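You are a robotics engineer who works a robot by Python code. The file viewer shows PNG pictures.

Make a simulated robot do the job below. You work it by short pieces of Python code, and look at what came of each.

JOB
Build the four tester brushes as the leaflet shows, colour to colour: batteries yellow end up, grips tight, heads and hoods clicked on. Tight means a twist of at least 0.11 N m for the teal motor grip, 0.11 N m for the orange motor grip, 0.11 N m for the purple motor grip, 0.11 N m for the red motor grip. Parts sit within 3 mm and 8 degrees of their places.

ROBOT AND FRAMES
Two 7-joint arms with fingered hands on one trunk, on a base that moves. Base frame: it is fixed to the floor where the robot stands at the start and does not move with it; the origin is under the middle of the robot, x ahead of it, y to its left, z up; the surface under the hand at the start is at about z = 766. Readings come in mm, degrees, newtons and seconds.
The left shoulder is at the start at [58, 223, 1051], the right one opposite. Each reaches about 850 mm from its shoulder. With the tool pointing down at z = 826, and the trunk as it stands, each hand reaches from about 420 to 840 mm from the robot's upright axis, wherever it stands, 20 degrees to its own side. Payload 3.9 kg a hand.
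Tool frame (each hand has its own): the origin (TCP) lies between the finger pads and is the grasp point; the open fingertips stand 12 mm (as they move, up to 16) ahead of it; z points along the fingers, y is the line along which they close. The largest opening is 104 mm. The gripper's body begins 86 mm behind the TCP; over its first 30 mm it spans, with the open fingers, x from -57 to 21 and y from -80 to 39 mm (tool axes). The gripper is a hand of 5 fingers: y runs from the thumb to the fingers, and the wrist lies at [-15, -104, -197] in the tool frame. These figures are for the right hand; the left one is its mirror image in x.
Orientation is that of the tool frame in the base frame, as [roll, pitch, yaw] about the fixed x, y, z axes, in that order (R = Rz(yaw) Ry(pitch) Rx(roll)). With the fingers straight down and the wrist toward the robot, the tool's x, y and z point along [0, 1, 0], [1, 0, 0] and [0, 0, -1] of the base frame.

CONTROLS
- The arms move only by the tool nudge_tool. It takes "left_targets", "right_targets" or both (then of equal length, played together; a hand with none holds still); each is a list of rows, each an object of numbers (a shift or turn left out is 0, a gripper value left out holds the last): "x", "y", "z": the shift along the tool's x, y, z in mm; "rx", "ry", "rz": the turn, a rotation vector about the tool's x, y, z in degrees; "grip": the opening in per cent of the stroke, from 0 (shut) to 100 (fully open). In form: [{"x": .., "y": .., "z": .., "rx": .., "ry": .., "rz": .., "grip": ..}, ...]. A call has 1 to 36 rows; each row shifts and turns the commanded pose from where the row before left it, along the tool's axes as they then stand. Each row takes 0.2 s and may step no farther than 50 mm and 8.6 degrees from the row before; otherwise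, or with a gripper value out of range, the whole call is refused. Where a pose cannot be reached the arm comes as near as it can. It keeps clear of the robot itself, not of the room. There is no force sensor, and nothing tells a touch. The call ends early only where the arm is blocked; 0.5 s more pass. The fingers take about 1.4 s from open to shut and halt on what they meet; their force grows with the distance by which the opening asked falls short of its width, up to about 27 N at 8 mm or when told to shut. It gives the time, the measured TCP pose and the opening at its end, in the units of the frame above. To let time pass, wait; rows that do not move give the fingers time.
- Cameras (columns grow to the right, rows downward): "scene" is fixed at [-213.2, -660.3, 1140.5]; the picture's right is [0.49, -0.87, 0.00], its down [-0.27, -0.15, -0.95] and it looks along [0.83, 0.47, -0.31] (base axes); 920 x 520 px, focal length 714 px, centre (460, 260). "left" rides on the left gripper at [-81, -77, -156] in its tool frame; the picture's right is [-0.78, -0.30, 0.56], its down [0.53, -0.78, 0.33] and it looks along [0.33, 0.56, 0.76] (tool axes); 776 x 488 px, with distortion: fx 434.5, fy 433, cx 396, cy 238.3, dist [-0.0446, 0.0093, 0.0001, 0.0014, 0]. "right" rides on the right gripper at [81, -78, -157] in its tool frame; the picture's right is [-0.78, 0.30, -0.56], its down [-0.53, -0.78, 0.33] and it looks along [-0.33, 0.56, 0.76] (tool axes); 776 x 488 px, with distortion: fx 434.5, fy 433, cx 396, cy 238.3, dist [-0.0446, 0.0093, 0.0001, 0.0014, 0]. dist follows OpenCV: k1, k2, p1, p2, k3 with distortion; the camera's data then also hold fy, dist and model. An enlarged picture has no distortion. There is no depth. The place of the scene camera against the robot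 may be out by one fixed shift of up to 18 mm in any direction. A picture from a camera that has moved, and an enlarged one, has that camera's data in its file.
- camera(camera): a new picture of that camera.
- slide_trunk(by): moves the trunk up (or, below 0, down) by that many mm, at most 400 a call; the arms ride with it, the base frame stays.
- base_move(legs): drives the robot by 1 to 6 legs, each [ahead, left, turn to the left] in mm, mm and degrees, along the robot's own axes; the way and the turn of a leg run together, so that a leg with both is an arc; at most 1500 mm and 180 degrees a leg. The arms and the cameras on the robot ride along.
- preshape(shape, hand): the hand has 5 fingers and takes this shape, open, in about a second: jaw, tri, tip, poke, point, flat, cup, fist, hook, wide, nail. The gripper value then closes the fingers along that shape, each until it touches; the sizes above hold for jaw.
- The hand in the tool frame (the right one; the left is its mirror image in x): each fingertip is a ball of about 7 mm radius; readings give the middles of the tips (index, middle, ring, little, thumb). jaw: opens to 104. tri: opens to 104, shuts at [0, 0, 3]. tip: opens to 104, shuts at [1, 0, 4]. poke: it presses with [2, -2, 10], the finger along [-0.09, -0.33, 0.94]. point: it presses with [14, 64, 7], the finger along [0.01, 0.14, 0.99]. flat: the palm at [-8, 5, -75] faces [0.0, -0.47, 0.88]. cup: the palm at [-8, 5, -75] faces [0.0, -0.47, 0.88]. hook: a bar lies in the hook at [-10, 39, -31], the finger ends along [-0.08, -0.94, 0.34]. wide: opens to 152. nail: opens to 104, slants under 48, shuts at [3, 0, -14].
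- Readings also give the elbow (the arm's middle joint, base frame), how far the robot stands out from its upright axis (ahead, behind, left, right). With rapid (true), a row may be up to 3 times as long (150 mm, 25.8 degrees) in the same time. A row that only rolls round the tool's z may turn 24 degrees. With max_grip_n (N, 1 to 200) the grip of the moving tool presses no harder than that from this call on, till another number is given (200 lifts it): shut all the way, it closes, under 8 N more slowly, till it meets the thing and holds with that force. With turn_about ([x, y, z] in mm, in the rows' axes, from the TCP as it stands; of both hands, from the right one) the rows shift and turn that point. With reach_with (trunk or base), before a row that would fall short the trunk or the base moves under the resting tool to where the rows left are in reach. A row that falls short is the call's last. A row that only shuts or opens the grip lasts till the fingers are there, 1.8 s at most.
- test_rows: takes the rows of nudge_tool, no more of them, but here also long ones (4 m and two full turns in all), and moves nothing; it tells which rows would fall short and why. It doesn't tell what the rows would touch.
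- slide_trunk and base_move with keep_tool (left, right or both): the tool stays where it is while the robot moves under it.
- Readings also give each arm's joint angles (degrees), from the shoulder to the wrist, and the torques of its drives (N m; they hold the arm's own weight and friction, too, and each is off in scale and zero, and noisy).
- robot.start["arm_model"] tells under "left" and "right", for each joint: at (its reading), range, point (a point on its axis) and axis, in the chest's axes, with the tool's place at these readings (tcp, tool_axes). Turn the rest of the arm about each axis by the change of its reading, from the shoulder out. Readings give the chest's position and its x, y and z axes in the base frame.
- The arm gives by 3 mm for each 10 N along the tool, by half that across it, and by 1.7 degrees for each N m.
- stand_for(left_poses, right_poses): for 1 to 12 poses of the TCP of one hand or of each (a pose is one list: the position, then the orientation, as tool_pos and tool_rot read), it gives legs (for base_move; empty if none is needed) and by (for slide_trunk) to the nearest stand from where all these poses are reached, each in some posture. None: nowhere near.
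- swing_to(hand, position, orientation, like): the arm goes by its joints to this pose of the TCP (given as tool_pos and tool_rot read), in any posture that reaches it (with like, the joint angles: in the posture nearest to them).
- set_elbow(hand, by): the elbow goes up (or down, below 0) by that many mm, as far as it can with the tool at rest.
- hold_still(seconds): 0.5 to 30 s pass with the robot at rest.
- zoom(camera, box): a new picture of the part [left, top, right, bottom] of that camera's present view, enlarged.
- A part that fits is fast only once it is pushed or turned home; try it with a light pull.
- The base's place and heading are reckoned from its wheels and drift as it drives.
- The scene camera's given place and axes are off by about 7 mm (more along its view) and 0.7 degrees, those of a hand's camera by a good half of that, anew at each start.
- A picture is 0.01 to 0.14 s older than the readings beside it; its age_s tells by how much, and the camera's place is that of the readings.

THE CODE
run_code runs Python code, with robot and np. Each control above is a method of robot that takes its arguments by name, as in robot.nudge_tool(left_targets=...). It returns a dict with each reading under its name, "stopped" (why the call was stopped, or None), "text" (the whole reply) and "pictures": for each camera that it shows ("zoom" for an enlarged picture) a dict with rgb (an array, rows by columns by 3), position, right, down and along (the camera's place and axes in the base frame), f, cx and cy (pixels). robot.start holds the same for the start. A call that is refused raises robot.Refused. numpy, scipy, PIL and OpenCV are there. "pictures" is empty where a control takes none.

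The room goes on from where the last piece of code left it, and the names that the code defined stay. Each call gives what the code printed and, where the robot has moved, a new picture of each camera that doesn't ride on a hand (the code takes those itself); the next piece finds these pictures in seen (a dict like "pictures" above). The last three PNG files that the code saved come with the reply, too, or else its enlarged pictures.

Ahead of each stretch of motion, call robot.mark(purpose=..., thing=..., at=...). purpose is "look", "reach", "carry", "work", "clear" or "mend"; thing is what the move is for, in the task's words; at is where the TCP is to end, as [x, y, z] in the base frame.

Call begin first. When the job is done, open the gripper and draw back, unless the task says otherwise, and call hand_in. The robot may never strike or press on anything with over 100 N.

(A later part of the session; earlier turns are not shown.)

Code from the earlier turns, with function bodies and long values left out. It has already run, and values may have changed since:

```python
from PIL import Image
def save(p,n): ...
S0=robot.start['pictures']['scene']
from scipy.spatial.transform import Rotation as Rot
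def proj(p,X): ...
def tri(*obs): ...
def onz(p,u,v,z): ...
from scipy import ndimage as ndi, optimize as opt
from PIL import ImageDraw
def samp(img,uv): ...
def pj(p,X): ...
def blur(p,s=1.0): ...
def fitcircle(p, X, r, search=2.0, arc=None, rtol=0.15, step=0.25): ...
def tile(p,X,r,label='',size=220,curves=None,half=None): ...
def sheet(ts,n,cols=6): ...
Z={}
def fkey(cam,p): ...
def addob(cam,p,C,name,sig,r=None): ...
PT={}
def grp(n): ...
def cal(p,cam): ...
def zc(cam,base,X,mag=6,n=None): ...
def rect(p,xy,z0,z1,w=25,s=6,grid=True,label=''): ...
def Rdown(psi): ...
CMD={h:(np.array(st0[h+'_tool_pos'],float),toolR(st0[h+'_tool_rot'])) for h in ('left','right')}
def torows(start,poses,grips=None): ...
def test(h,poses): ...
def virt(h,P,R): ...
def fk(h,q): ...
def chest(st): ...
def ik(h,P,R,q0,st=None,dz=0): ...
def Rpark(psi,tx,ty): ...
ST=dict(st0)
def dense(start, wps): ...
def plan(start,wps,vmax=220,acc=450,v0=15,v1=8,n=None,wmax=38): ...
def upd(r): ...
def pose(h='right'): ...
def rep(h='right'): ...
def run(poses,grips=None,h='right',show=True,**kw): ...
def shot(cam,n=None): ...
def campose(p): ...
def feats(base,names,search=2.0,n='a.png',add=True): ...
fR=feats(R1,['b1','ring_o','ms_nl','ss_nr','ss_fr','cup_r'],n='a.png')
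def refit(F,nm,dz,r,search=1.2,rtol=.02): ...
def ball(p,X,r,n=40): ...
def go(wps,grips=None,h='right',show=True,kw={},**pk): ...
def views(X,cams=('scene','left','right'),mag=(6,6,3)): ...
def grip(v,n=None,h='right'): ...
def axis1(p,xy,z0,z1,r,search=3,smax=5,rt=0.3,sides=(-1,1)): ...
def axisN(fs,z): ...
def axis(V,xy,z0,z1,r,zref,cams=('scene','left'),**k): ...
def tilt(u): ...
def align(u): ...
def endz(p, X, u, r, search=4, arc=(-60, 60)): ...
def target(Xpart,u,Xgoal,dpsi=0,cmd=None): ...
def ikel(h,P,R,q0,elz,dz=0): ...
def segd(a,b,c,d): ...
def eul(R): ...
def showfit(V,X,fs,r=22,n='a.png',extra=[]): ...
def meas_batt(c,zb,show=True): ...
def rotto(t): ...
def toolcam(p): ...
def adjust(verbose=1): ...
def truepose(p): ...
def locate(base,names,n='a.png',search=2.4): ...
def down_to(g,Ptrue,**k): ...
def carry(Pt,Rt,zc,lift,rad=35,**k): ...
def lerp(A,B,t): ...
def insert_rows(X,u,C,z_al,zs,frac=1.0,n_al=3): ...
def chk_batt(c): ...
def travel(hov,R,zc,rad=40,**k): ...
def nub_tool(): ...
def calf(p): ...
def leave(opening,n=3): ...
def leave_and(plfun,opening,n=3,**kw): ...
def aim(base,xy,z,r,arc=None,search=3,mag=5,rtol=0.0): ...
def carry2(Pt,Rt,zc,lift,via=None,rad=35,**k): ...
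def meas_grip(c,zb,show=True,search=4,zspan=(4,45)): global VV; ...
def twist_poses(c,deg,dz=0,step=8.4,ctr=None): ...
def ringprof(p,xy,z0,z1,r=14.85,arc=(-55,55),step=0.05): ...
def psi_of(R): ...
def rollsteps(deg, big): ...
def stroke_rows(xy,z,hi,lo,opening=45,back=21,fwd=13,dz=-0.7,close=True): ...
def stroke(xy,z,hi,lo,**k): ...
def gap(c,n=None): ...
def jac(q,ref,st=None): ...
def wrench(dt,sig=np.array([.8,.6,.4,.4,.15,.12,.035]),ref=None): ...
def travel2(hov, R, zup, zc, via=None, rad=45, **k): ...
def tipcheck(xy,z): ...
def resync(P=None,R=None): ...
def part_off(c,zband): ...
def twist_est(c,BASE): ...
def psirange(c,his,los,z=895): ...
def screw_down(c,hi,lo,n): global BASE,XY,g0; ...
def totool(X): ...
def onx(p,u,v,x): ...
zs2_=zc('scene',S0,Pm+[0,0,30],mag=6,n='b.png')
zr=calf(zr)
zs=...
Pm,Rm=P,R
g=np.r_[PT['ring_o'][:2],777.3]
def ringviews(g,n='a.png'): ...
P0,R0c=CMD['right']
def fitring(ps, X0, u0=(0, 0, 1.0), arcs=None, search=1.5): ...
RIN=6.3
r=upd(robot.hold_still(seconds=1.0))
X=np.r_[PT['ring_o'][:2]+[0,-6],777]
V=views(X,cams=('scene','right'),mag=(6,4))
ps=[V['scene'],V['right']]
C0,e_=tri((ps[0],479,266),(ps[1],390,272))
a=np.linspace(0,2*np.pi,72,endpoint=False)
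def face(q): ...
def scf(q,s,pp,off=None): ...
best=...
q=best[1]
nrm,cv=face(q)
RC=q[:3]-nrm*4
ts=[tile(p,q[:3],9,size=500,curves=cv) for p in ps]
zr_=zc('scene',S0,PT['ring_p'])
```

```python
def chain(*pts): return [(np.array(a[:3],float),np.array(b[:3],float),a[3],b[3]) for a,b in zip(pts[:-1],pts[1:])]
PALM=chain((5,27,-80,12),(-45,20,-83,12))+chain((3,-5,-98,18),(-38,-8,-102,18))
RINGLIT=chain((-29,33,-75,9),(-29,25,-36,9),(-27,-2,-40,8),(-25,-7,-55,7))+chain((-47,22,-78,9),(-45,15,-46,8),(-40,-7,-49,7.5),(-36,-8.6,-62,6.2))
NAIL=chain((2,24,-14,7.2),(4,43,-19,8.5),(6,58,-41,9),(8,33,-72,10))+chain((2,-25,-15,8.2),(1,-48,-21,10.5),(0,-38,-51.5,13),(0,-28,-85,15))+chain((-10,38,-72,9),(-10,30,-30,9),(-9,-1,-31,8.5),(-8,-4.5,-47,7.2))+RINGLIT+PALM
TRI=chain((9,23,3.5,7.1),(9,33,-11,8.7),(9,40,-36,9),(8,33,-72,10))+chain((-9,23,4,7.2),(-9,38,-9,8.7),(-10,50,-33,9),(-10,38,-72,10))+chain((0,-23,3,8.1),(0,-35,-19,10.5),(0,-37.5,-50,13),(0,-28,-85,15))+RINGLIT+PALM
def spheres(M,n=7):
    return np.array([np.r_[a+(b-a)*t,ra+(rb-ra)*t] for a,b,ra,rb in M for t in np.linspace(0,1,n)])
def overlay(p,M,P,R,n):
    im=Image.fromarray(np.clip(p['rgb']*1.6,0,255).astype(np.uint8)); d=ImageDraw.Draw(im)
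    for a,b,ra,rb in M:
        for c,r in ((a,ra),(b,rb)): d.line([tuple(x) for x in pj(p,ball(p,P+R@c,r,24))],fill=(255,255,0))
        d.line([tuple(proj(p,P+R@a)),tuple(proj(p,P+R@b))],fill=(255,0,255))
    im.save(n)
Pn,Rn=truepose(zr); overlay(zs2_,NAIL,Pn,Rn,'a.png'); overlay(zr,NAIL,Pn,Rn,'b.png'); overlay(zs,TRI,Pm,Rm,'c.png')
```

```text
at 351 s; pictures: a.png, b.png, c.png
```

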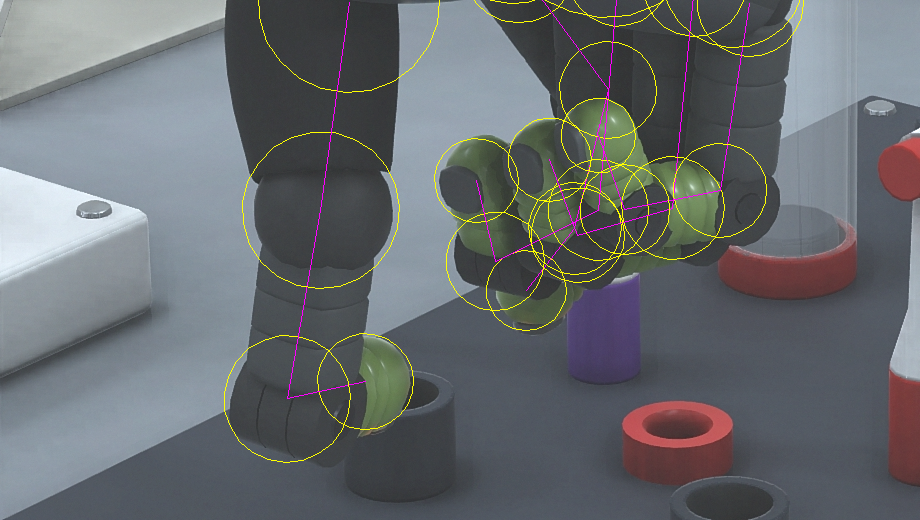

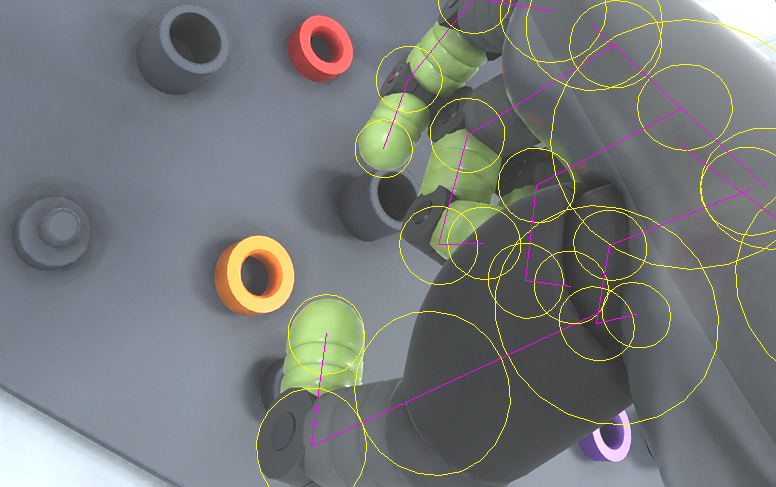

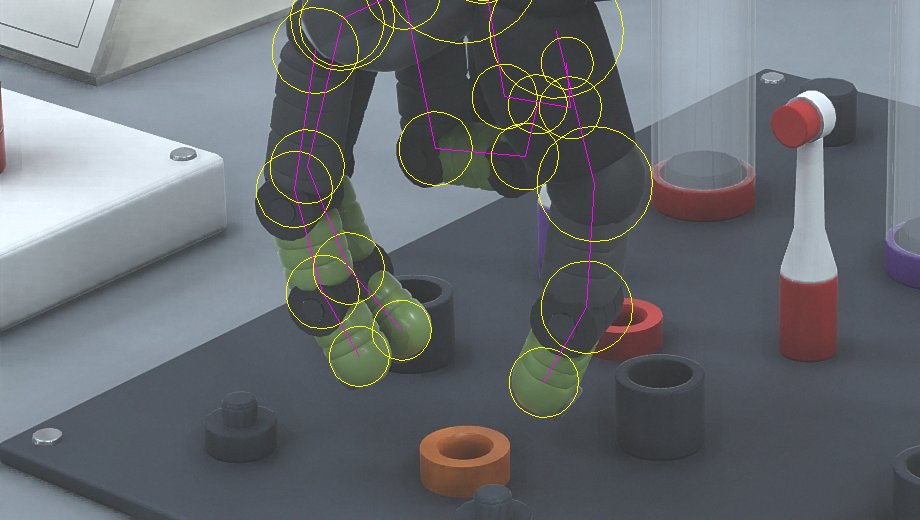

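```python
RINGLIT=chain((-29,33,-75,9),(-29,26,-35,9),(-27,-1,-39,8),(-25,-7,-55,7))+chain((-48,24,-78,9),(-47,17,-45,8.5),(-41,-6,-48,7.5),(-36,-8.6,-62,6.2))
NAIL=NAIL[:9]+RINGLIT+PALM; TRI=TRI[:9]+RINGLIT+PALM; SN=spheres(NAIL); STRI=spheres(TRI)
Bs=[PT[b] for b in ('b1','b2','b3','b4')]; um=(Bs[0]-Bs[3]); um=np.array([um[1],-um[0],0]); um/=np.linalg.norm(um); vm=np.array([-um[1],um[0],0])
HEAD={c:(b+um*63.8)[:2] for c,b in zip('prto',Bs)}; HOOD={c:(b+um*127.6)[:2] for c,b in zip('rpot',Bs)}
OBS={}
for i,b in enumerate(Bs):
    OBS['holder%d'%i]=[(b[:2],10.8,786)]; OBS['peg%d'%i]=[((b-um*64)[:2],8.2,772.5),((b-um*64)[:2],4.2,779.5)]; OBS['gpeg%d'%i]=[((b+um*191.3)[:2],11,780)]
for c,x in HEAD.items(): OBS['head_'+c]=[(x,7.6,790),(x,4.5,838),(x-um[:2]*2,8,838,823)]
for c,x in HOOD.items(): OBS['hood_'+c]=[(x,15,864)]
for c in 'topr': OBS['ring_'+c]=[(PT['ring_'+c][:2],10.8,774)]; OBS['brush_'+c]=[(PT['cup_'+c][:2],15,912),(PT['cup_'+c][:2],5.5,921),(PT['cup_'+c][:2],2,943)]
def clear(S,P,R,skip=(),sweep=(0,10,20,35,50)):
    W=np.concatenate([P+S[:,:3]@R.T+[0,0,h] for h in sweep]); r=np.tile(S[:,3],len(sweep)); best=(1e9,None)
    for n,cs in OBS.items():
        if n in skip: continue
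        for c in cs:
            dr=np.linalg.norm(W[:,:2]-c[0],axis=1)-c[1]; dz=np.maximum(W[:,2]-c[2],(c[3] if len(c)>3 else 0)-W[:,2])
            d=(np.where((dr>0)&(dz>0),np.hypot(dr,dz),np.maximum(dr,dz))-r).min()
            if d<best[0]: best=(round(float(d),1),n)
    return best
def Rlean(psi,lean): return Rdown(psi)@Rot.from_euler('y',lean,degrees=True).as_matrix()
print('vertical (up) in tool frame for lean 10:',np.round(Rlean(0,10).T@[0,0,1],2).tolist())
PINCH=np.array([2.2,0,-14.5])
def ringpose(xy,psi,lean,zc=775.2):
    R=Rlean(psi,lean); return np.r_[xy[:2],zc]-R@PINCH,R
ROxy=RC[:2]-nrm[:2]*14.5; print(ROxy)
for c,xy,skip in (('o',ROxy,['ring_o']),('p',PT['ring_p'],['ring_p','ring_t']),('t',PT['ring_t'],['ring_t']),('r',PT['ring_r'],['ring_r'])):
    for lean in (0,6,12):
        out=[(psi,)+clear(SN,*ringpose(xy,psi,lean),skip=skip) for psi in range(-180,180,6)]
        print(c,lean,[(a,b) for a,b,n in out if b>2.5])
```

```text
vertical (up) in tool frame for lean 10: [0.17, 0.0, -0.98]
[ 403.9 -284. ]
o 0 [(-180, 7.9), (-174, 9.8), (-168, 5.9), (-114, 4.1), (-108, 5.4), (-102, 6.7), (-96, 7.5), (-90, 3.5), (66, 3.1), (72, 6.7), (78, 5.0), (84, 3.4), (90, 2.7), (156, 4.5), (162, 9.1), (168, 7.9), (174, 7.3)]
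o 6 [(-180, 8.0), (-174, 9.2), (-168, 4.7), (-114, 3.3), (-108, 3.6), (-102, 4.7), (-96, 4.4), (-90, 2.9), (66, 3.4), (72, 5.8), (78, 2.7), (156, 5.4), (162, 5.5), (168, 5.6), (174, 6.8)]
o 12 [(-180, 5.5), (-174, 6.8), (-168, 3.2), (-102, 2.8), (66, 3.7), (72, 4.7), (156, 3.3), (174, 3.0)]
p 0 [(-180, 10.6), (-174, 10.3), (-168, 7.3), (-162, 4.6), (-156, 3.3), (6, 3.4), (12, 4.0), (138, 3.2), (144, 4.5), (150, 5.5), (156, 6.4), (162, 7.0), (168, 7.8), (174, 9.0)]
p 6 [(-180, 7.7), (-174, 10.2), (-168, 7.6), (-162, 5.3), (-156, 3.6), (156, 2.6), (162, 3.3), (168, 4.2), (174, 5.7)]
p 12 [(-180, 5.2), (-174, 8.2), (-168, 8.0), (-162, 5.6), (174, 2.6)]
t 0 []
t 6 []
t 12 []
r 0 [(-168, 2.8)]
r 6 []
r 12 []
at 351 s; pictures: none, as the robot has not moved
```

```python
for c in 'rt':
    xy=PT['ring_'+c]
    for lean in (-20,-10,0,6,12,20,28):
        out=sorted([clear(SN,*ringpose(xy,psi,lean),skip=['ring_'+c,'ring_p','ring_o'],sweep=(0,15,30))+(psi,) for psi in range(-180,180,3)],reverse=True)
        sel=[]
        for o in out:
            if all(abs((o[2]-s[2]+180)%360-180)>25 for s in sel): sel.append(o)
        print(c,lean,sel[:4])
def reach(P,R,q0=None,elz=1170):
    q=np.array(q0 if q0 is not None else ST['right_joint angles'],float); return ikel('right',P,R,q,elz)[:2]
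for c,xy in (('o',ROxy),('p',PT['ring_p']),('r',PT['ring_r']),('t',PT['ring_t'])):
    for psi,lean in ((186,6),(192,0)):
        P,R=ringpose(xy,psi,lean); print(c,psi,test('right',[(P+[0,0,100],Rdown(130)),(P+[0,0,100],R),(P,R)])['text'][:170].replace('\n',' '))
```

```text
r -20 [(1.1, 'head_r', 177), (-3.6, 'head_r', -24), (-4.1, 'head_p', 60), (-5.7, 'head_p', 93)]
r -10 [(7.9, 'holder1', -177), (-5.2, 'head_p', 66), (-5.8, 'head_p', 156), (-6.5, 'head_r', -102)]
r 0 [(2.9, 'holder0', -171), (2.3, 'head_r', -102), (-4.7, 'head_p', 162), (-6.5, 'head_r', -39)]
r 6 [(1.7, 'head_p', -108), (-1.7, 'holder0', 168), (-4.3, 'head_p', -165), (-6.7, 'head_r', -33)]
r 12 [(1.4, 'holder1', -108), (-3.2, 'holder0', 165), (-5.5, 'head_r', -81), (-7.7, 'head_p', 69)]
r 20 [(1.7, 'holder1', -111), (-5.7, 'head_p', 165), (-6.7, 'holder1', -81), (-7.6, 'holder0', 135)]
r 28 [(-0.1, 'holder1', -114), (-7.2, 'head_r', 6), (-9.1, 'holder1', -78), (-9.6, 'holder0', 123)]
t -20 [(-0.2, 'head_t', 81), (-1.1, 'head_o', -177), (-6.5, 'head_t', 54), (-7.4, 'head_o', -36)]
t -10 [(7.4, 'head_t', 177), (-1.2, 'head_t', 69), (-4.6, 'head_t', 96), (-5.5, 'head_t', -108)]
t 0 [(4.5, 'holder2', -177), (1.2, 'holder3', -105), (-3.9, 'head_t', 81), (-7.6, 'head_t', 156)]
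t 6 [(1.8, 'holder2', -174), (-1.3, 'holder3', -108), (-5.0, 'head_t', 66), (-6.8, 'head_o', -81)]
t 12 [(-1.5, 'head_t', -174), (-1.8, 'holder3', -111), (-5.2, 'holder3', -81), (-7.0, 'head_o', 12)]
t 20 [(-1.6, 'holder3', -114), (-5.0, 'head_t', 168), (-7.5, 'holder3', -78), (-9.1, 'head_t', 45)]
t 28 [(-3.6, 'holder3', -117), (-9.3, 'head_t', 129), (-9.4, 'head_t', 165), (-9.5, 'head_o', 45)]
o 186 every row is in reach right fingertips at the last pose, as now bent (base frame): [[401.0, -293.0, 761.0], [399.0, -276.0, 759.0], [405.0, -252.0, 824.0], [404.0, -240.0
o 192 every row is in reach right fingertips at the last pose, as now bent (base frame): [[401.0, -291.0, 760.0], [398.0, -275.0, 760.0], [402.0, -256.0, 827.0], [401.0, -245.0
p 186 every row is in reach right fingertips at the last pose, as now bent (base frame): [[395.0, -452.0, 761.0], [393.0, -435.0, 759.0], [399.0, -410.0, 824.0], [399.0, -399.0
p 192 right hand would fall short: row 3 (row 3: joint 7 at its end (1 is at the shoulder); short by 79.0 mm and 0.0 degrees; another posture of the arm reaches the last pose; 
r 186 every row is in reach right fingertips at the last pose, as now bent (base frame): [[475.0, -299.0, 761.0], [474.0, -283.0, 759.0], [479.0, -258.0, 824.0], [479.0, -246.0
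r 192 every row is in reach right fingertips at the last pose, as now bent (base frame): [[476.0, -298.0, 760.0], [472.0, -281.0, 760.0], [477.0, -263.0, 827.0], [475.0, -252.0
t 186 right hand would fall short: row 3 (row 3: joint 7 at its end (1 is at the shoulder); short by 96.0 mm and 2.0 degrees; another posture of the arm reaches the last pose; 
t 192 right hand would fall short: row 2, 3 (row 2: joint 6, 7 at its end (1 is at the shoulder); short by 1.0 mm and 16.0 degrees; another posture of the arm reaches the last
at 357 s; pictures: scene
```

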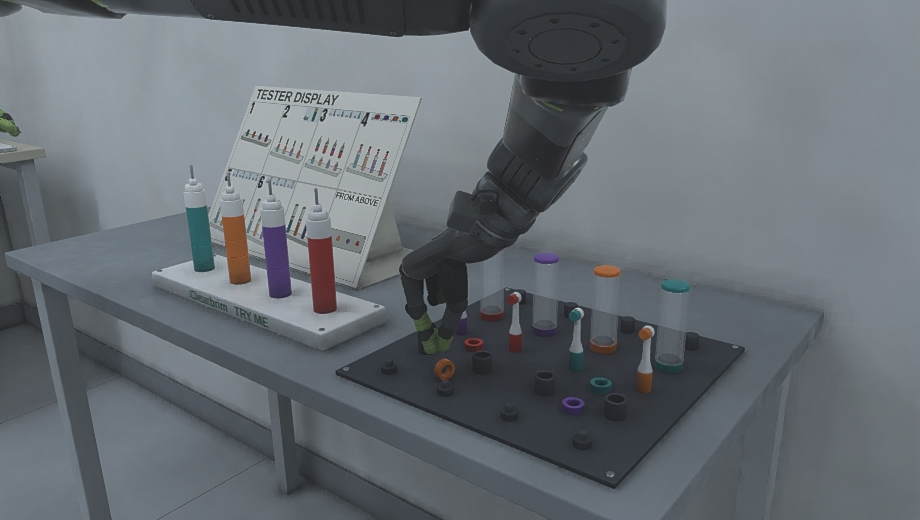

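```python
d=-np.r_[nrm[:2],0]; d/=np.linalg.norm(d); Rr=Rlean(70,5); err=np.array([-0.3,0.2,2.6])
A=np.r_[RC[:2],787.0]+d*(-4-4+17)-Rr@PINCH; B=A+d*13.5
for X in (A,B): print(clear(SN,X,Rr,skip=['ring_o']))
pl=plan(CMD['right'],[(A-err+[0,0,27],Rr,12),(A-err,None)],vmax=45,acc=120,v0=3)
pl=[(CMD['right'][0]+[0,0,-0.1*i],CMD['right'][1]) for i in (1,2,3)]+pl
print(len(pl),[round(p[2]) for p,_ in pl],test('right',pl)['text'][:40])
robot.mark(purpose='mend',thing='orange ring, tip it flat again',at=B.tolist())
r=upd(robot.preshape(shape='nail',hand='right'))
run(pl,{0:31},max_grip_n=200); print(ST['right_fingertips'])
V=ringviews(np.r_[RC[:2],780])
```

```text
(10.8, 'peg1')
(8.3, 'holder0')
10 [805, 805, 805, 804, 801, 797, 790, 781, 774, 770] every row is in reach
right fingertips a
t 364.4 right [ 403.3 -288.1  773.7] [-179.7, -5.0, 159.6] err [0.4 1.4 3.9] [-0.28, 0.1, -0.37] open 32.6 stop None
[[2.2, 23.0, -13.9], [-9.3, -2.6, -46.7], [-25.0, -6.9, -54.4], [-36.0, -7.5, -60.6], [2.9, -24.0, -15.3]]
at 364 s; pictures: scene, a.png
```

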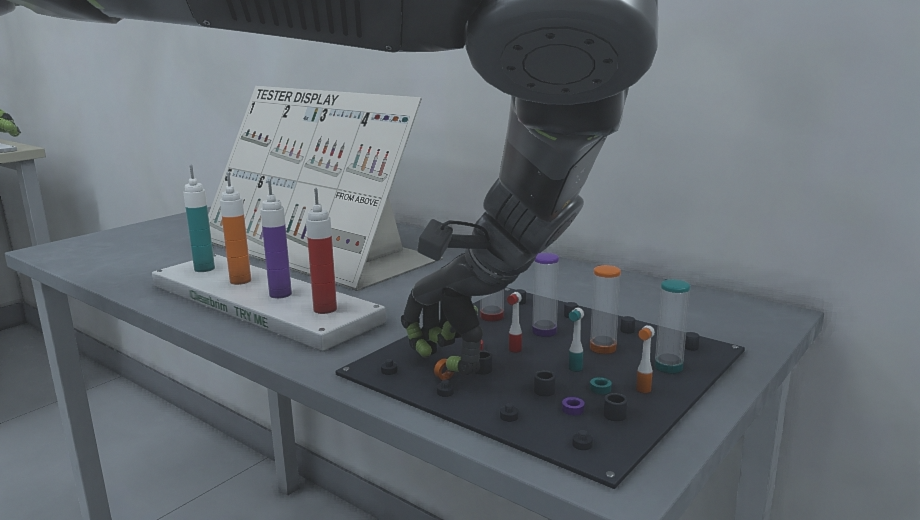

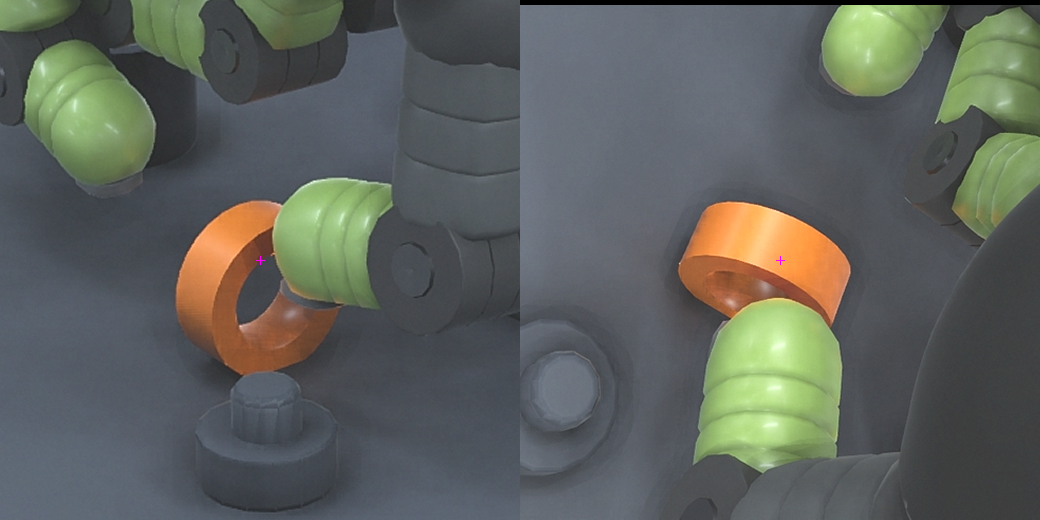

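```python
P0,R0c=CMD['right']; run([(P0+d*s-[0,0,min(s,4)*0.3],R0c) for s in (2,4.5,7,9.5,11.5,13)])
V=ringviews(np.r_[ROxy,775])
```

```text
t 366.3 right [ 407.9 -277.5  772.4] [-179.7, -5.0, 159.7] err [-0.2  0.1  3.8] [-0.28, 0.1, -0.27] open 32.6 stop None
at 366 s; pictures: scene, a.png
```

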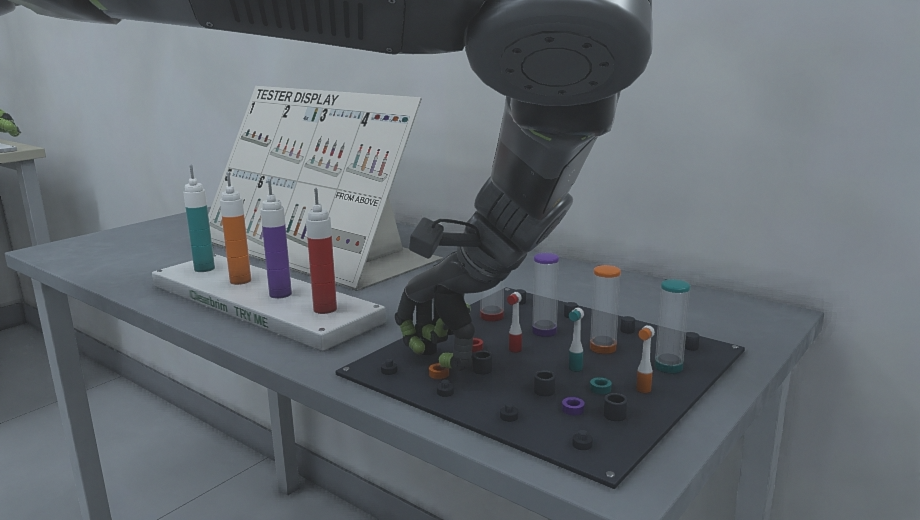

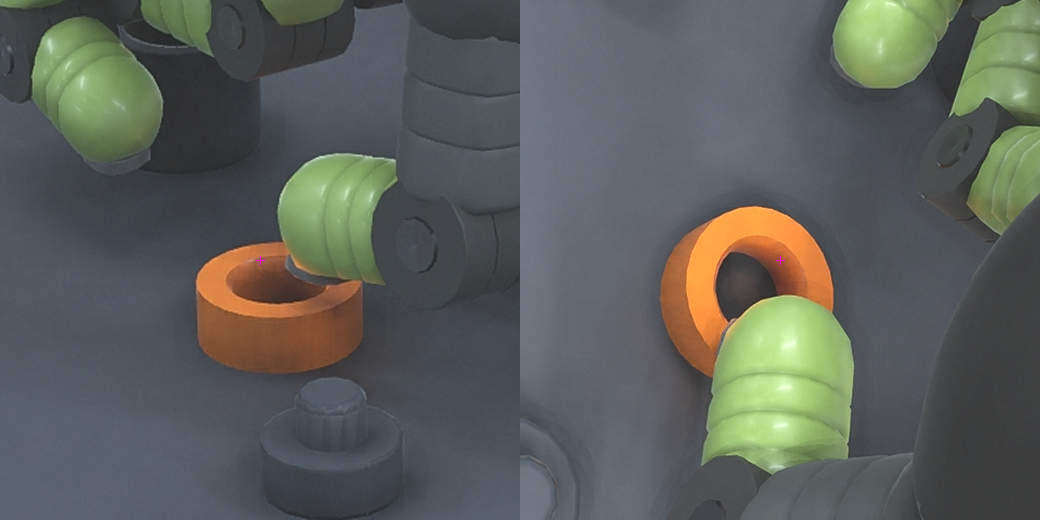

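```python
Xg=np.r_[onz(V['right'],*(proj(V['right'],np.r_[ROxy,775])+np.array([-22,18])*2*1.7*20*V['right']['f']/((np.r_[ROxy,775]-V['right']['position'])@V['right']['along'])/520),773.7)]
Cs,rs,ss=fitcircle(V['scene'],Xg,10.78,search=2.5,rtol=0); Cr,rr_,sr=fitcircle(V['right'],Xg,10.78,search=2.5,rtol=0)
print(Xg,Cs,Cr,campose(V['right'])[0]); sheet([tile(V['scene'],Cs,10.78,size=300),tile(V['right'],Cr,10.78,size=300)],'b.png')
Rb=shot('right','c.png'); print({n:proj(Rb,PT[n]).round() for n in PT if n[:2] in('ms','ss')})
for psi in range(60,100,4): print(psi,clear(SN,*ringpose(Cs,psi,5),skip=['ring_o']),clear(SN,*ringpose(Cs,psi,3),skip=['ring_o']))
```

```text
[ 401.4 -286.3  773.7] [ 402.4 -287.7  773.7] [ 401.9 -287.7  773.7] [ 407.1 -276.5  771.5]
{'ms_fl': array([696., 313.]), 'ms_fr': array([ 887., 1126.]), 'ms_nl': array([313., 136.]), 'ms_nr': array([-2454.,  7876.]), 'ss_fr': array([526., 118.]), 'ss_nr': array([403.,  46.])}
60 (0.1, 'peg1') (-0.0, 'peg1')
64 (2.1, 'peg1') (2.0, 'peg1')
68 (4.3, 'peg1') (4.2, 'peg1')
72 (6.5, 'peg1') (6.4, 'peg1')
76 (7.5, 'holder0') (8.0, 'holder0')
80 (5.6, 'holder0') (6.2, 'holder0')
84 (4.0, 'holder0') (4.8, 'holder0')
88 (2.9, 'holder0') (3.9, 'holder0')
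92 (2.3, 'holder0') (3.3, 'holder0')
96 (2.2, 'holder0') (2.2, 'peg0')
at 366 s; pictures: b.png, c.png
```

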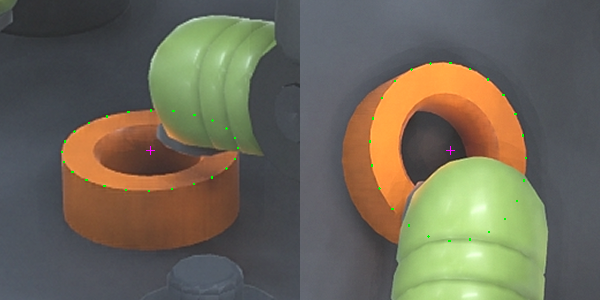

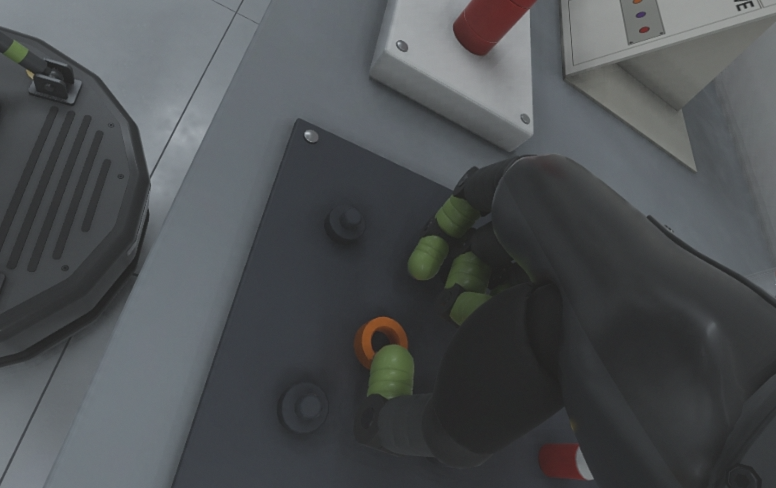

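```python
PT['ring_o2']=Cs.copy(); addob('scene',V['scene'],Cs,'ring_o2',0.15); addob('right',V['right'],Cr,'ring_o2',0.12)
P,R=locate(Rb,['ms_nl','ss_nr','ss_fr'],n='b.png'); print(PT['ring_o2'])
def ring_down(xy,psi,lean,Ptrue,zc=774.3,first=None):
    G,Rg=ringpose(xy,psi,lean,zc); e=Ptrue-CMD['right'][0]; G=G-e; z0=CMD['right'][0][2]
    go([(np.r_[G[:2],first if first else (z0+G[2])/2],Rg,5),(G,None)],vmax=45,acc=120,v1=4); print(ST['right_fingertips'],ST['right_joint torques'])
robot.mark(purpose='reach',thing='orange ring',at=ringpose(PT['ring_o2'],75,5)[0].tolist())
ring_down(PT['ring_o2'],75,5,P,first=CMD['right'][0][2]-1)
V=ringviews(PT['ring_o2'])
```

```text
cost 26.2 {'scene': [0.77, 7.5, 22.77, -0.37, 0.01, 0.84], 'left': [2.13, 0.36, -9.88, 0.01, -0.21, 0.53], 'right': [-0.16, -1.61, 1.34, -0.29, -0.06, -0.01]}
bad [('scene', 'tip', np.float64(1.6))]
true [ 407.5 -276.5  771.3] cmd [ 408.1 -277.6  768.6] err [-0.54, 1.09, 2.71] [-0.16, 0.08, -0.25]
[ 402.4 -287.7  773.6]
t 367.3 right [ 403.3 -287.9  759.6] [-179.7, -4.9, 164.5] err [-0.5  1.1  2.6] [-0.31, -0.02, -0.47] open 32.6 stop None
[[2.2, 23.0, -13.9], [-9.3, -2.6, -46.7], [-25.0, -6.9, -54.4], [-36.0, -7.5, -60.6], [2.9, -24.0, -15.3]] [10.77, 2.34, 6.44, 0.18, 0.51, -0.04, -0.01]
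at 367 s; pictures: scene, b.png, a.png
```

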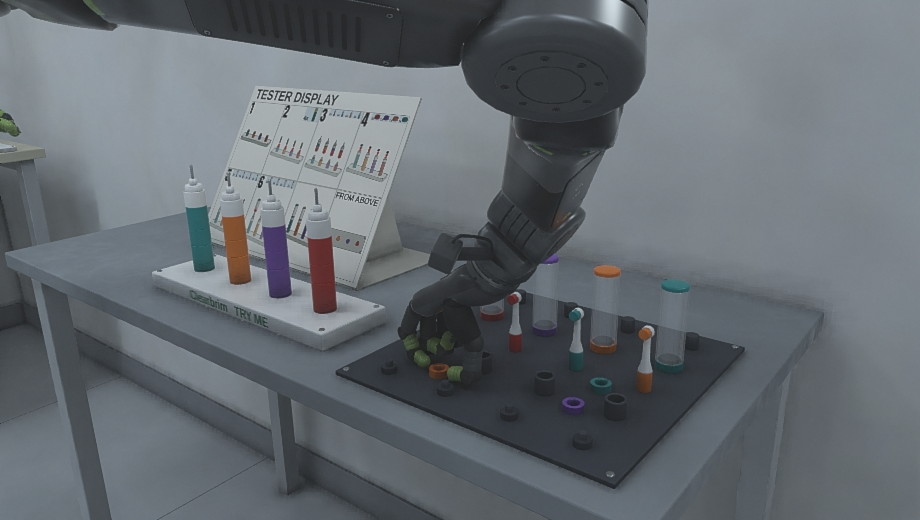

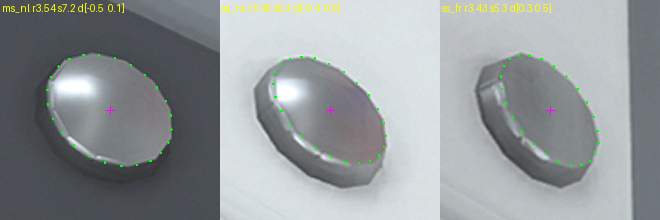

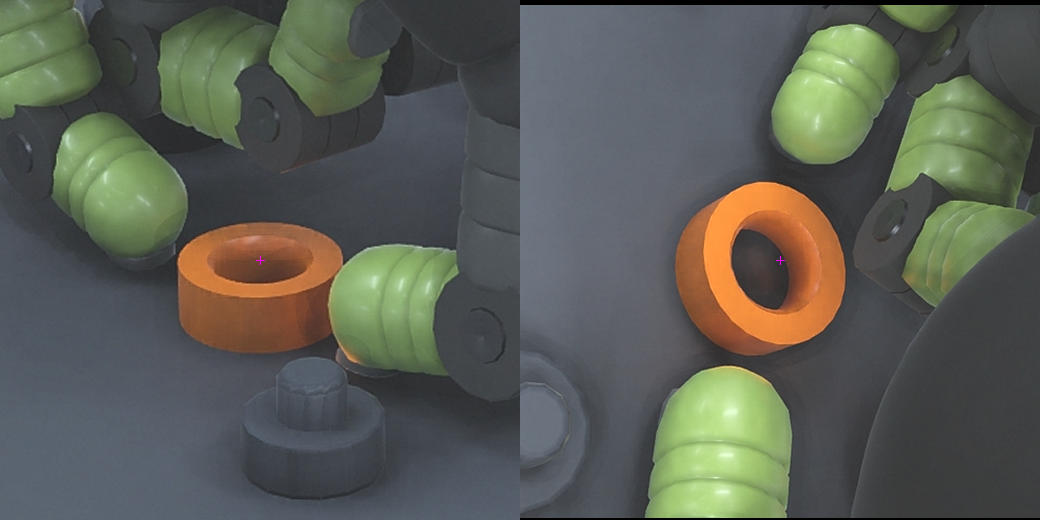

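```python
grip(0,5); V=ringviews(PT['ring_o2'])
```

```text
t 369.6 right [ 402.  -287.7  760. ] [-179.7, -4.9, 164.7] err [-1.8  1.3  3. ] [-0.31, -0.02, -0.27] open 14.3 stop None
[[3.4, 14.1, -13.1], [-9.8, -2.0, -57.2], [-25.2, -4.6, -64.4], [-37.5, -6.0, -69.4], [3.7, -16.2, -14.7]]
at 370 s; pictures: scene, a.png
```

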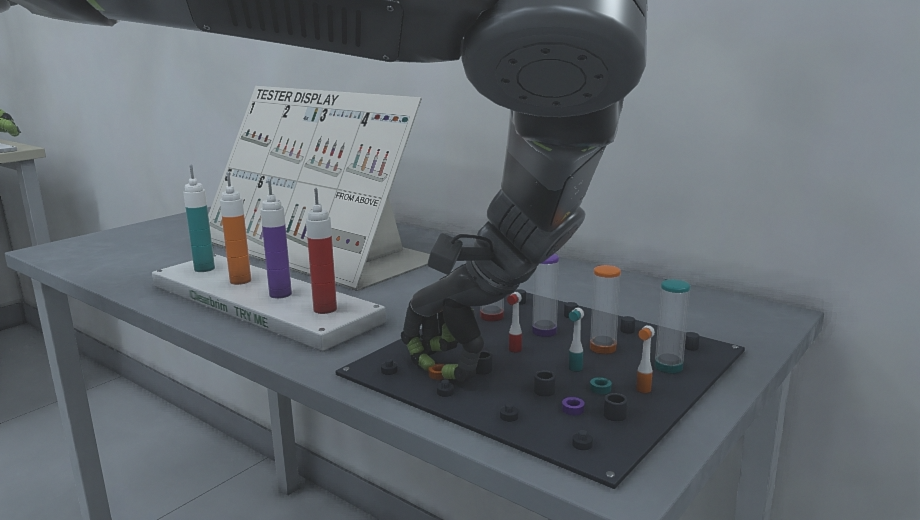

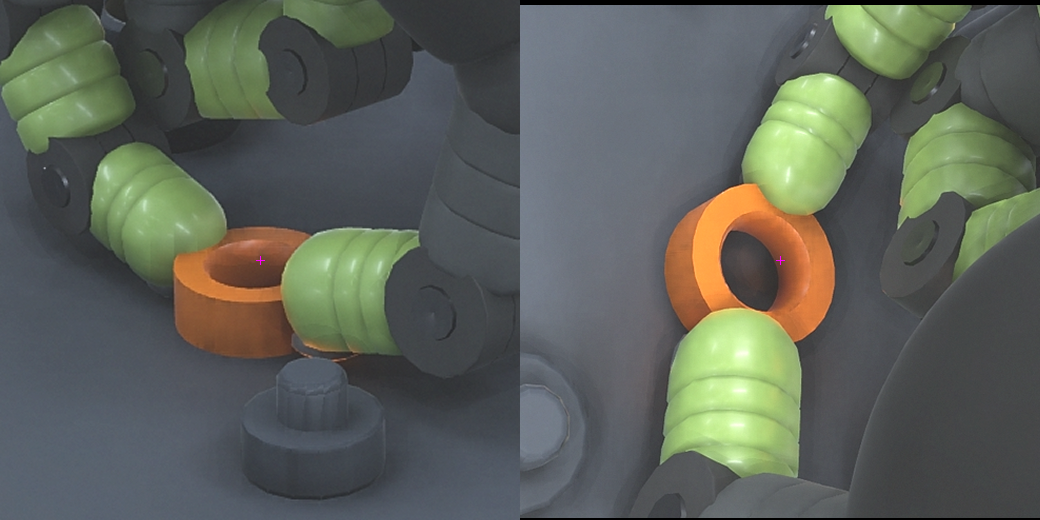

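```python
robot.mark(purpose='carry',thing='orange ring to the orange motor grip',at=[*PT['cup_o'][:2],908])
P0,R0c=CMD['right']; run([(P0+[0,0,d_],R0c) for d_ in (2.5,7,12,15)]); print(ST['right_fingertips'])
V=ringviews(PT['ring_o2']+[0,0,13]); RIN=6.72
```

```text
t 370.7 right [ 402.2 -288.8  774.3] [-179.7, -4.9, 164.5] err [-1.6  0.2  2.3] [-0.31, -0.02, -0.47] open 14.0 stop None
[[3.4, 14.1, -13.1], [-9.8, -2.0, -57.2], [-25.2, -4.6, -64.4], [-37.5, -6.0, -69.4], [2.3, -17.2, -15.3]]
at 371 s; pictures: scene, a.png
```

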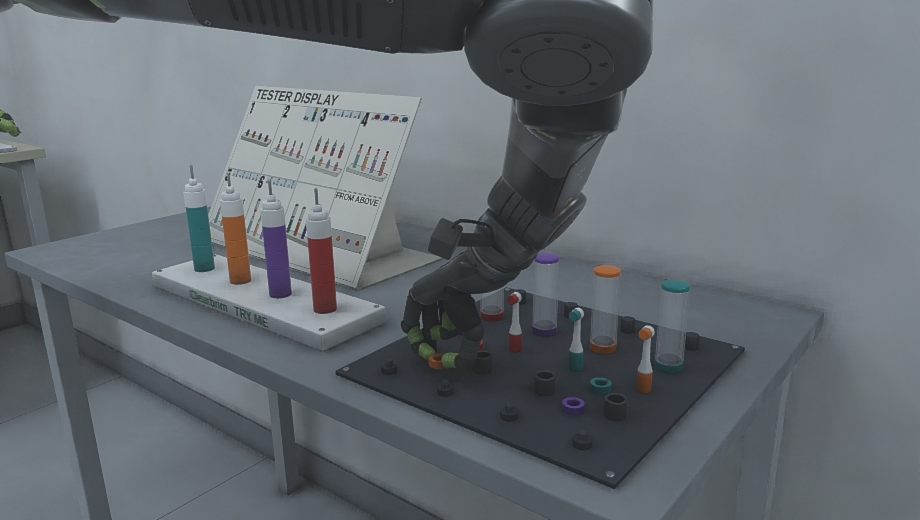

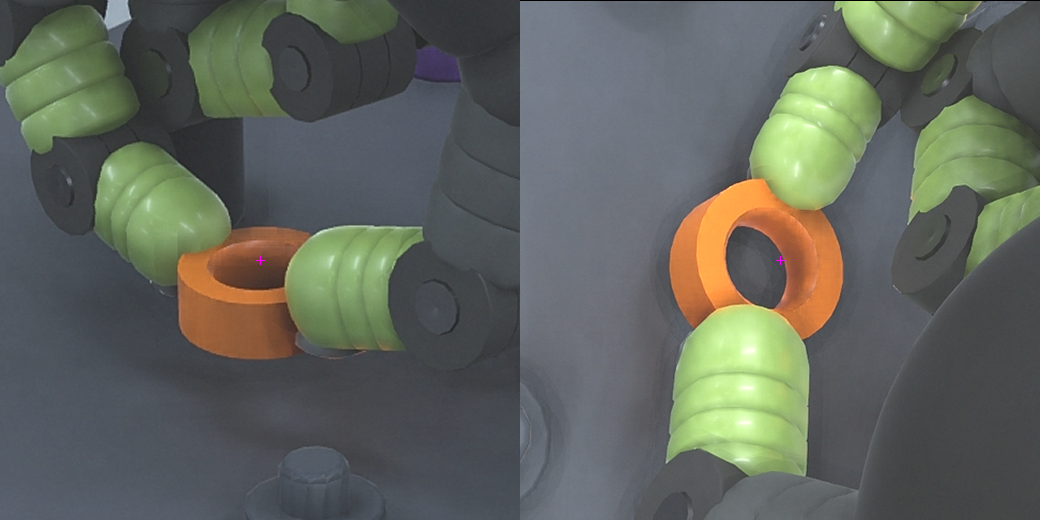

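```python
def ring_in_hand(Vs,Xguess):
    p=Vs['right']; X,u,s,cv=fitring([p],Xguess); return X,u,s,cv
def ringfit(V,Xg,cams,u0=(0,0,1.)):
    # each picture on its own: centre ray and tilt
    out=[]
    for c in cams:
        X,u,s,cv=fitring([V[c]],Xg,u0=np.array(u0),search=1.0); out.append((c,X,u,s,cv)); print('  ',c,X.round(2),tilt(u),round(float(s),2))
    return out
Xg=np.r_[PT['ring_o2'][:2]+[-1,0],788]; F=ringfit(V,Xg,('scene','right'))
Xr=F[1][1]; Pc,Rc_=campose(V['right']); o_,d_=V['right']['position'],Xr-V['right']['position']; Xr=o_+d_*(F[0][1][2]-o_[2])/d_[2]
INH=Rc_.T@(Xr-Pc); print('ring top centre in tool',INH)
Rt=CMD['right'][1]; Pt=np.r_[PT['cup_o'][:2],956.5]-Rt@INH-[0,0,2.0]
def ring_carry(Pt,Rt,via):
    P0=CMD['right'][0]
    pl=plan(CMD['right'],[(P0+[0,0,via[0]],CMD['right'][1],0.01),(np.r_[P0[:2],958],None,75),(np.r_[Pt[:2],958],Rt,17),(Pt,None)],vmax=190,acc=300,v0=20,wmax=41); t=test('right',pl)
    if 'every row' not in t['text']: print(t['text']); raise Exception('reach')
    print('room',min(clear(SN,p+[0,0,2],R_,skip=['ring_o','ring_p','ring_t','ring_r'],sweep=(0,)) for p,R_ in pl[1:-3])); return pl
pl=ring_carry(Pt,Rt,[60]); run(pl); print(ST['right_fingertips'])
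def ringlook(c,ztop):
    X=np.r_[PT['cup_'+c][:2],ztop]; V=views(X-[0,0,8],mag=(6,6,3)); sheet([tile(p,X-[0,0,8],20,size=480,curves=[]) for p in V.values()],'a.png'); return V
V=ringlook('o',956.5)
```

```text
scene [ 403.2 -287.2  785.2] [-1.02, 2.17] 3.43
   right [ 400.4 -288.3  787.7] [-2.17, 2.93] 5.19
ring top centre in tool [  1.3   0.6 -10.2]
room (24.6, 'brush_p')
t 375.6 right [489.2  89.8 946.8] [-179.7, -5.0, 164.5] err [ 0.7 -1.2  2.6] [-0.29, 0.08, -0.47] open 14.7 stop None
[[3.5, 13.9, -13.3], [-9.8, -2.0, -57.2], [-25.2, -4.6, -64.4], [-37.5, -6.0, -69.4], [1.8, -16.9, -15.1]]
at 376 s; pictures: scene, a.png
```

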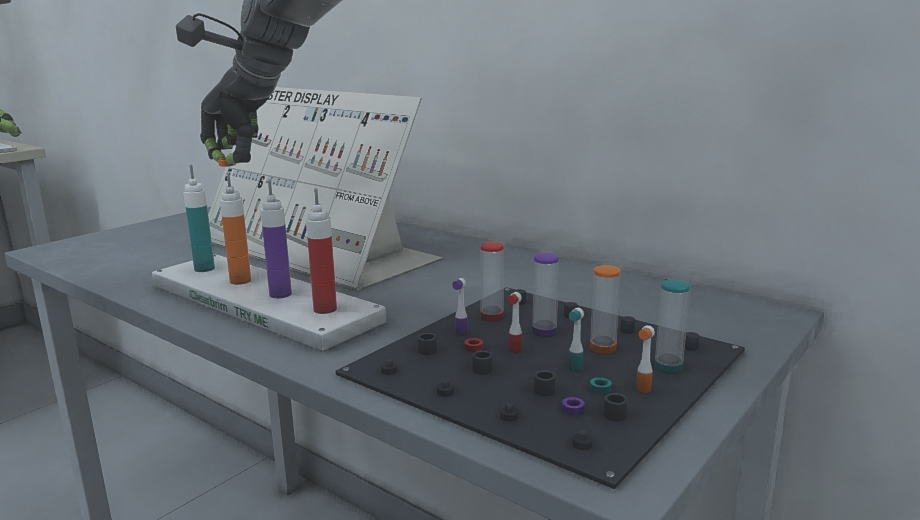

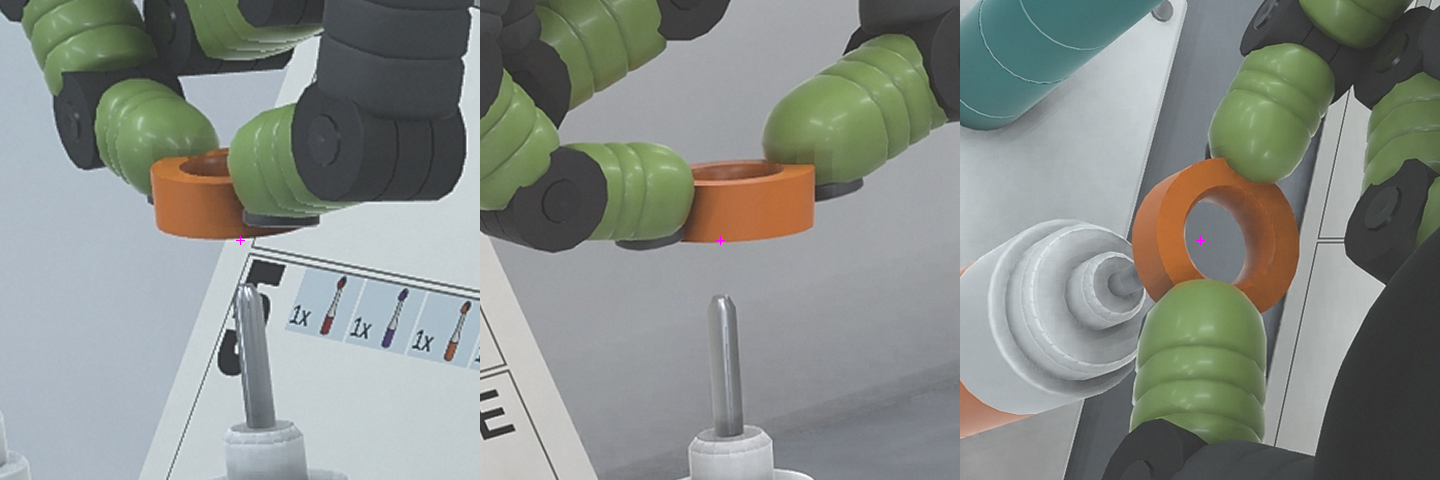

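```python
def hue_mask(I,c):
    R_,G_,B_=I[...,0],I[...,1],I[...,2]
    return {'o':(R_>G_*1.45)&(G_>B_*1.25),'r':(R_>G_*1.7)&(R_>B_*1.7),'p':(B_>G_*1.45)&(R_>G_*1.1),'t':(G_>R_*1.5)&(B_>R_*1.5)&(B_>G_*0.8)}[c]
def meas_ring(V,c,zb,zpin=(925,938)):
    cup=PT['cup_'+c]
    fp=[axis1(V[k],cup,*zpin,2.0,smax=0,rt=.1,search=3) if zpin else axis1(V[k],cup,906.5,910.5,12.2,smax=0,rt=.2,search=3) for k in ('scene','left')]; C,_=axisN(fp,zb)
    ims=[];fs=[]
    for k in ('scene','left'):
        I,a,z,e=rect(V[k],C,zb-6,zb+14,w=18,s=12,grid=False); m=ndi.binary_opening(hue_mask(I,c),iterations=2); lab,n=ndi.label(m); m=lab==(np.argmax(np.bincount(lab.ravel())[1:])+1) if n else m
        aa=np.where(m.any(0))[0]; print('  ',k,'extent',a[aa[0]].round(2),a[aa[-1]].round(2),'z at ends',[z[np.where(m[:,j])[0][[0,-1]]].round(1).tolist() for j in (aa[0]+3,aa[-1]-3)],'e',e.round(2).tolist())
        ims.append(rect(V[k],C,zb-12,zb+18,w=20,s=14))
    sheet(ims,'b.png'); return C
C=meas_ring(V,'o',949)
F=ringfit(V,np.r_[C[:2],957],('right',)); print(C)
sheet([tile(V['right'],F[0][1],12,size=500,curves=F[0][4])],'c.png')
```

```text
scene extent -10.67 0.33 z at ends [[959.5, 951.0], [951.2, 949.2]] e [0.74, -0.68, 0.0]
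   left extent -4.08 12.75 z at ends [[949.8, 948.9], [957.5, 952.2]] e [-0.79, -0.62, 0.0]
   right [487.4  89.7 958.6] [-4.71, -0.44] 3.71
[488.5  91.9 949. ]
at 376 s; pictures: b.png, c.png
```

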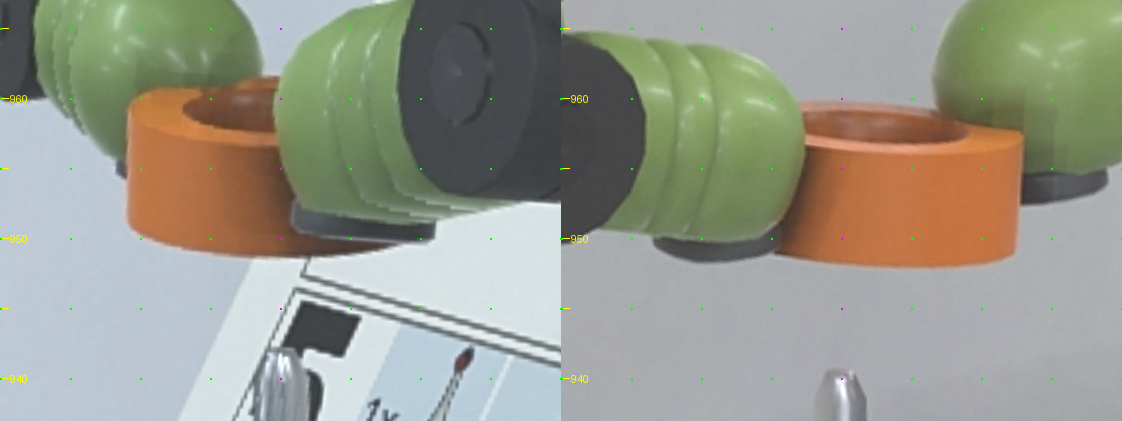

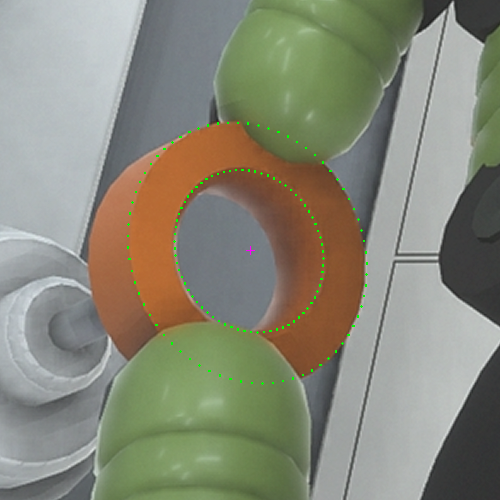

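```python
def uvec(t): u=np.r_[np.radians(t),1.]; return u/np.linalg.norm(u)
X=np.r_[C[:2]+[-1.43,-1.41],950.6]
run(insert_rows(X,uvec([-2.5,-1.5]),C,945,[940,934,928,925,924]))
print(ST['right_fingertips']); V=ringlook('o',934); C=meas_ring(V,'o',924,zpin=None)
```

```text
t 377.6 right [491.1  92.  921.6] [-177.8, -6.6, 164.4] err [ 1.5 -0.2  4.1] [-0.2, -0.38, -0.37] open 14.7 stop None
[[3.5, 13.9, -13.3], [-9.8, -2.0, -57.2], [-25.2, -4.6, -64.4], [-37.5, -6.0, -69.4], [1.8, -16.9, -15.1]]
   scene extent -10.0 1.67 z at ends [[934.3, 926.1], [925.5, 924.1]] e [0.74, -0.68, 0.0]
   left extent -6.33 10.33 z at ends [[924.3, 923.1], [932.8, 924.6]] e [-0.79, -0.62, 0.0]
at 378 s; pictures: scene, a.png, b.png
```

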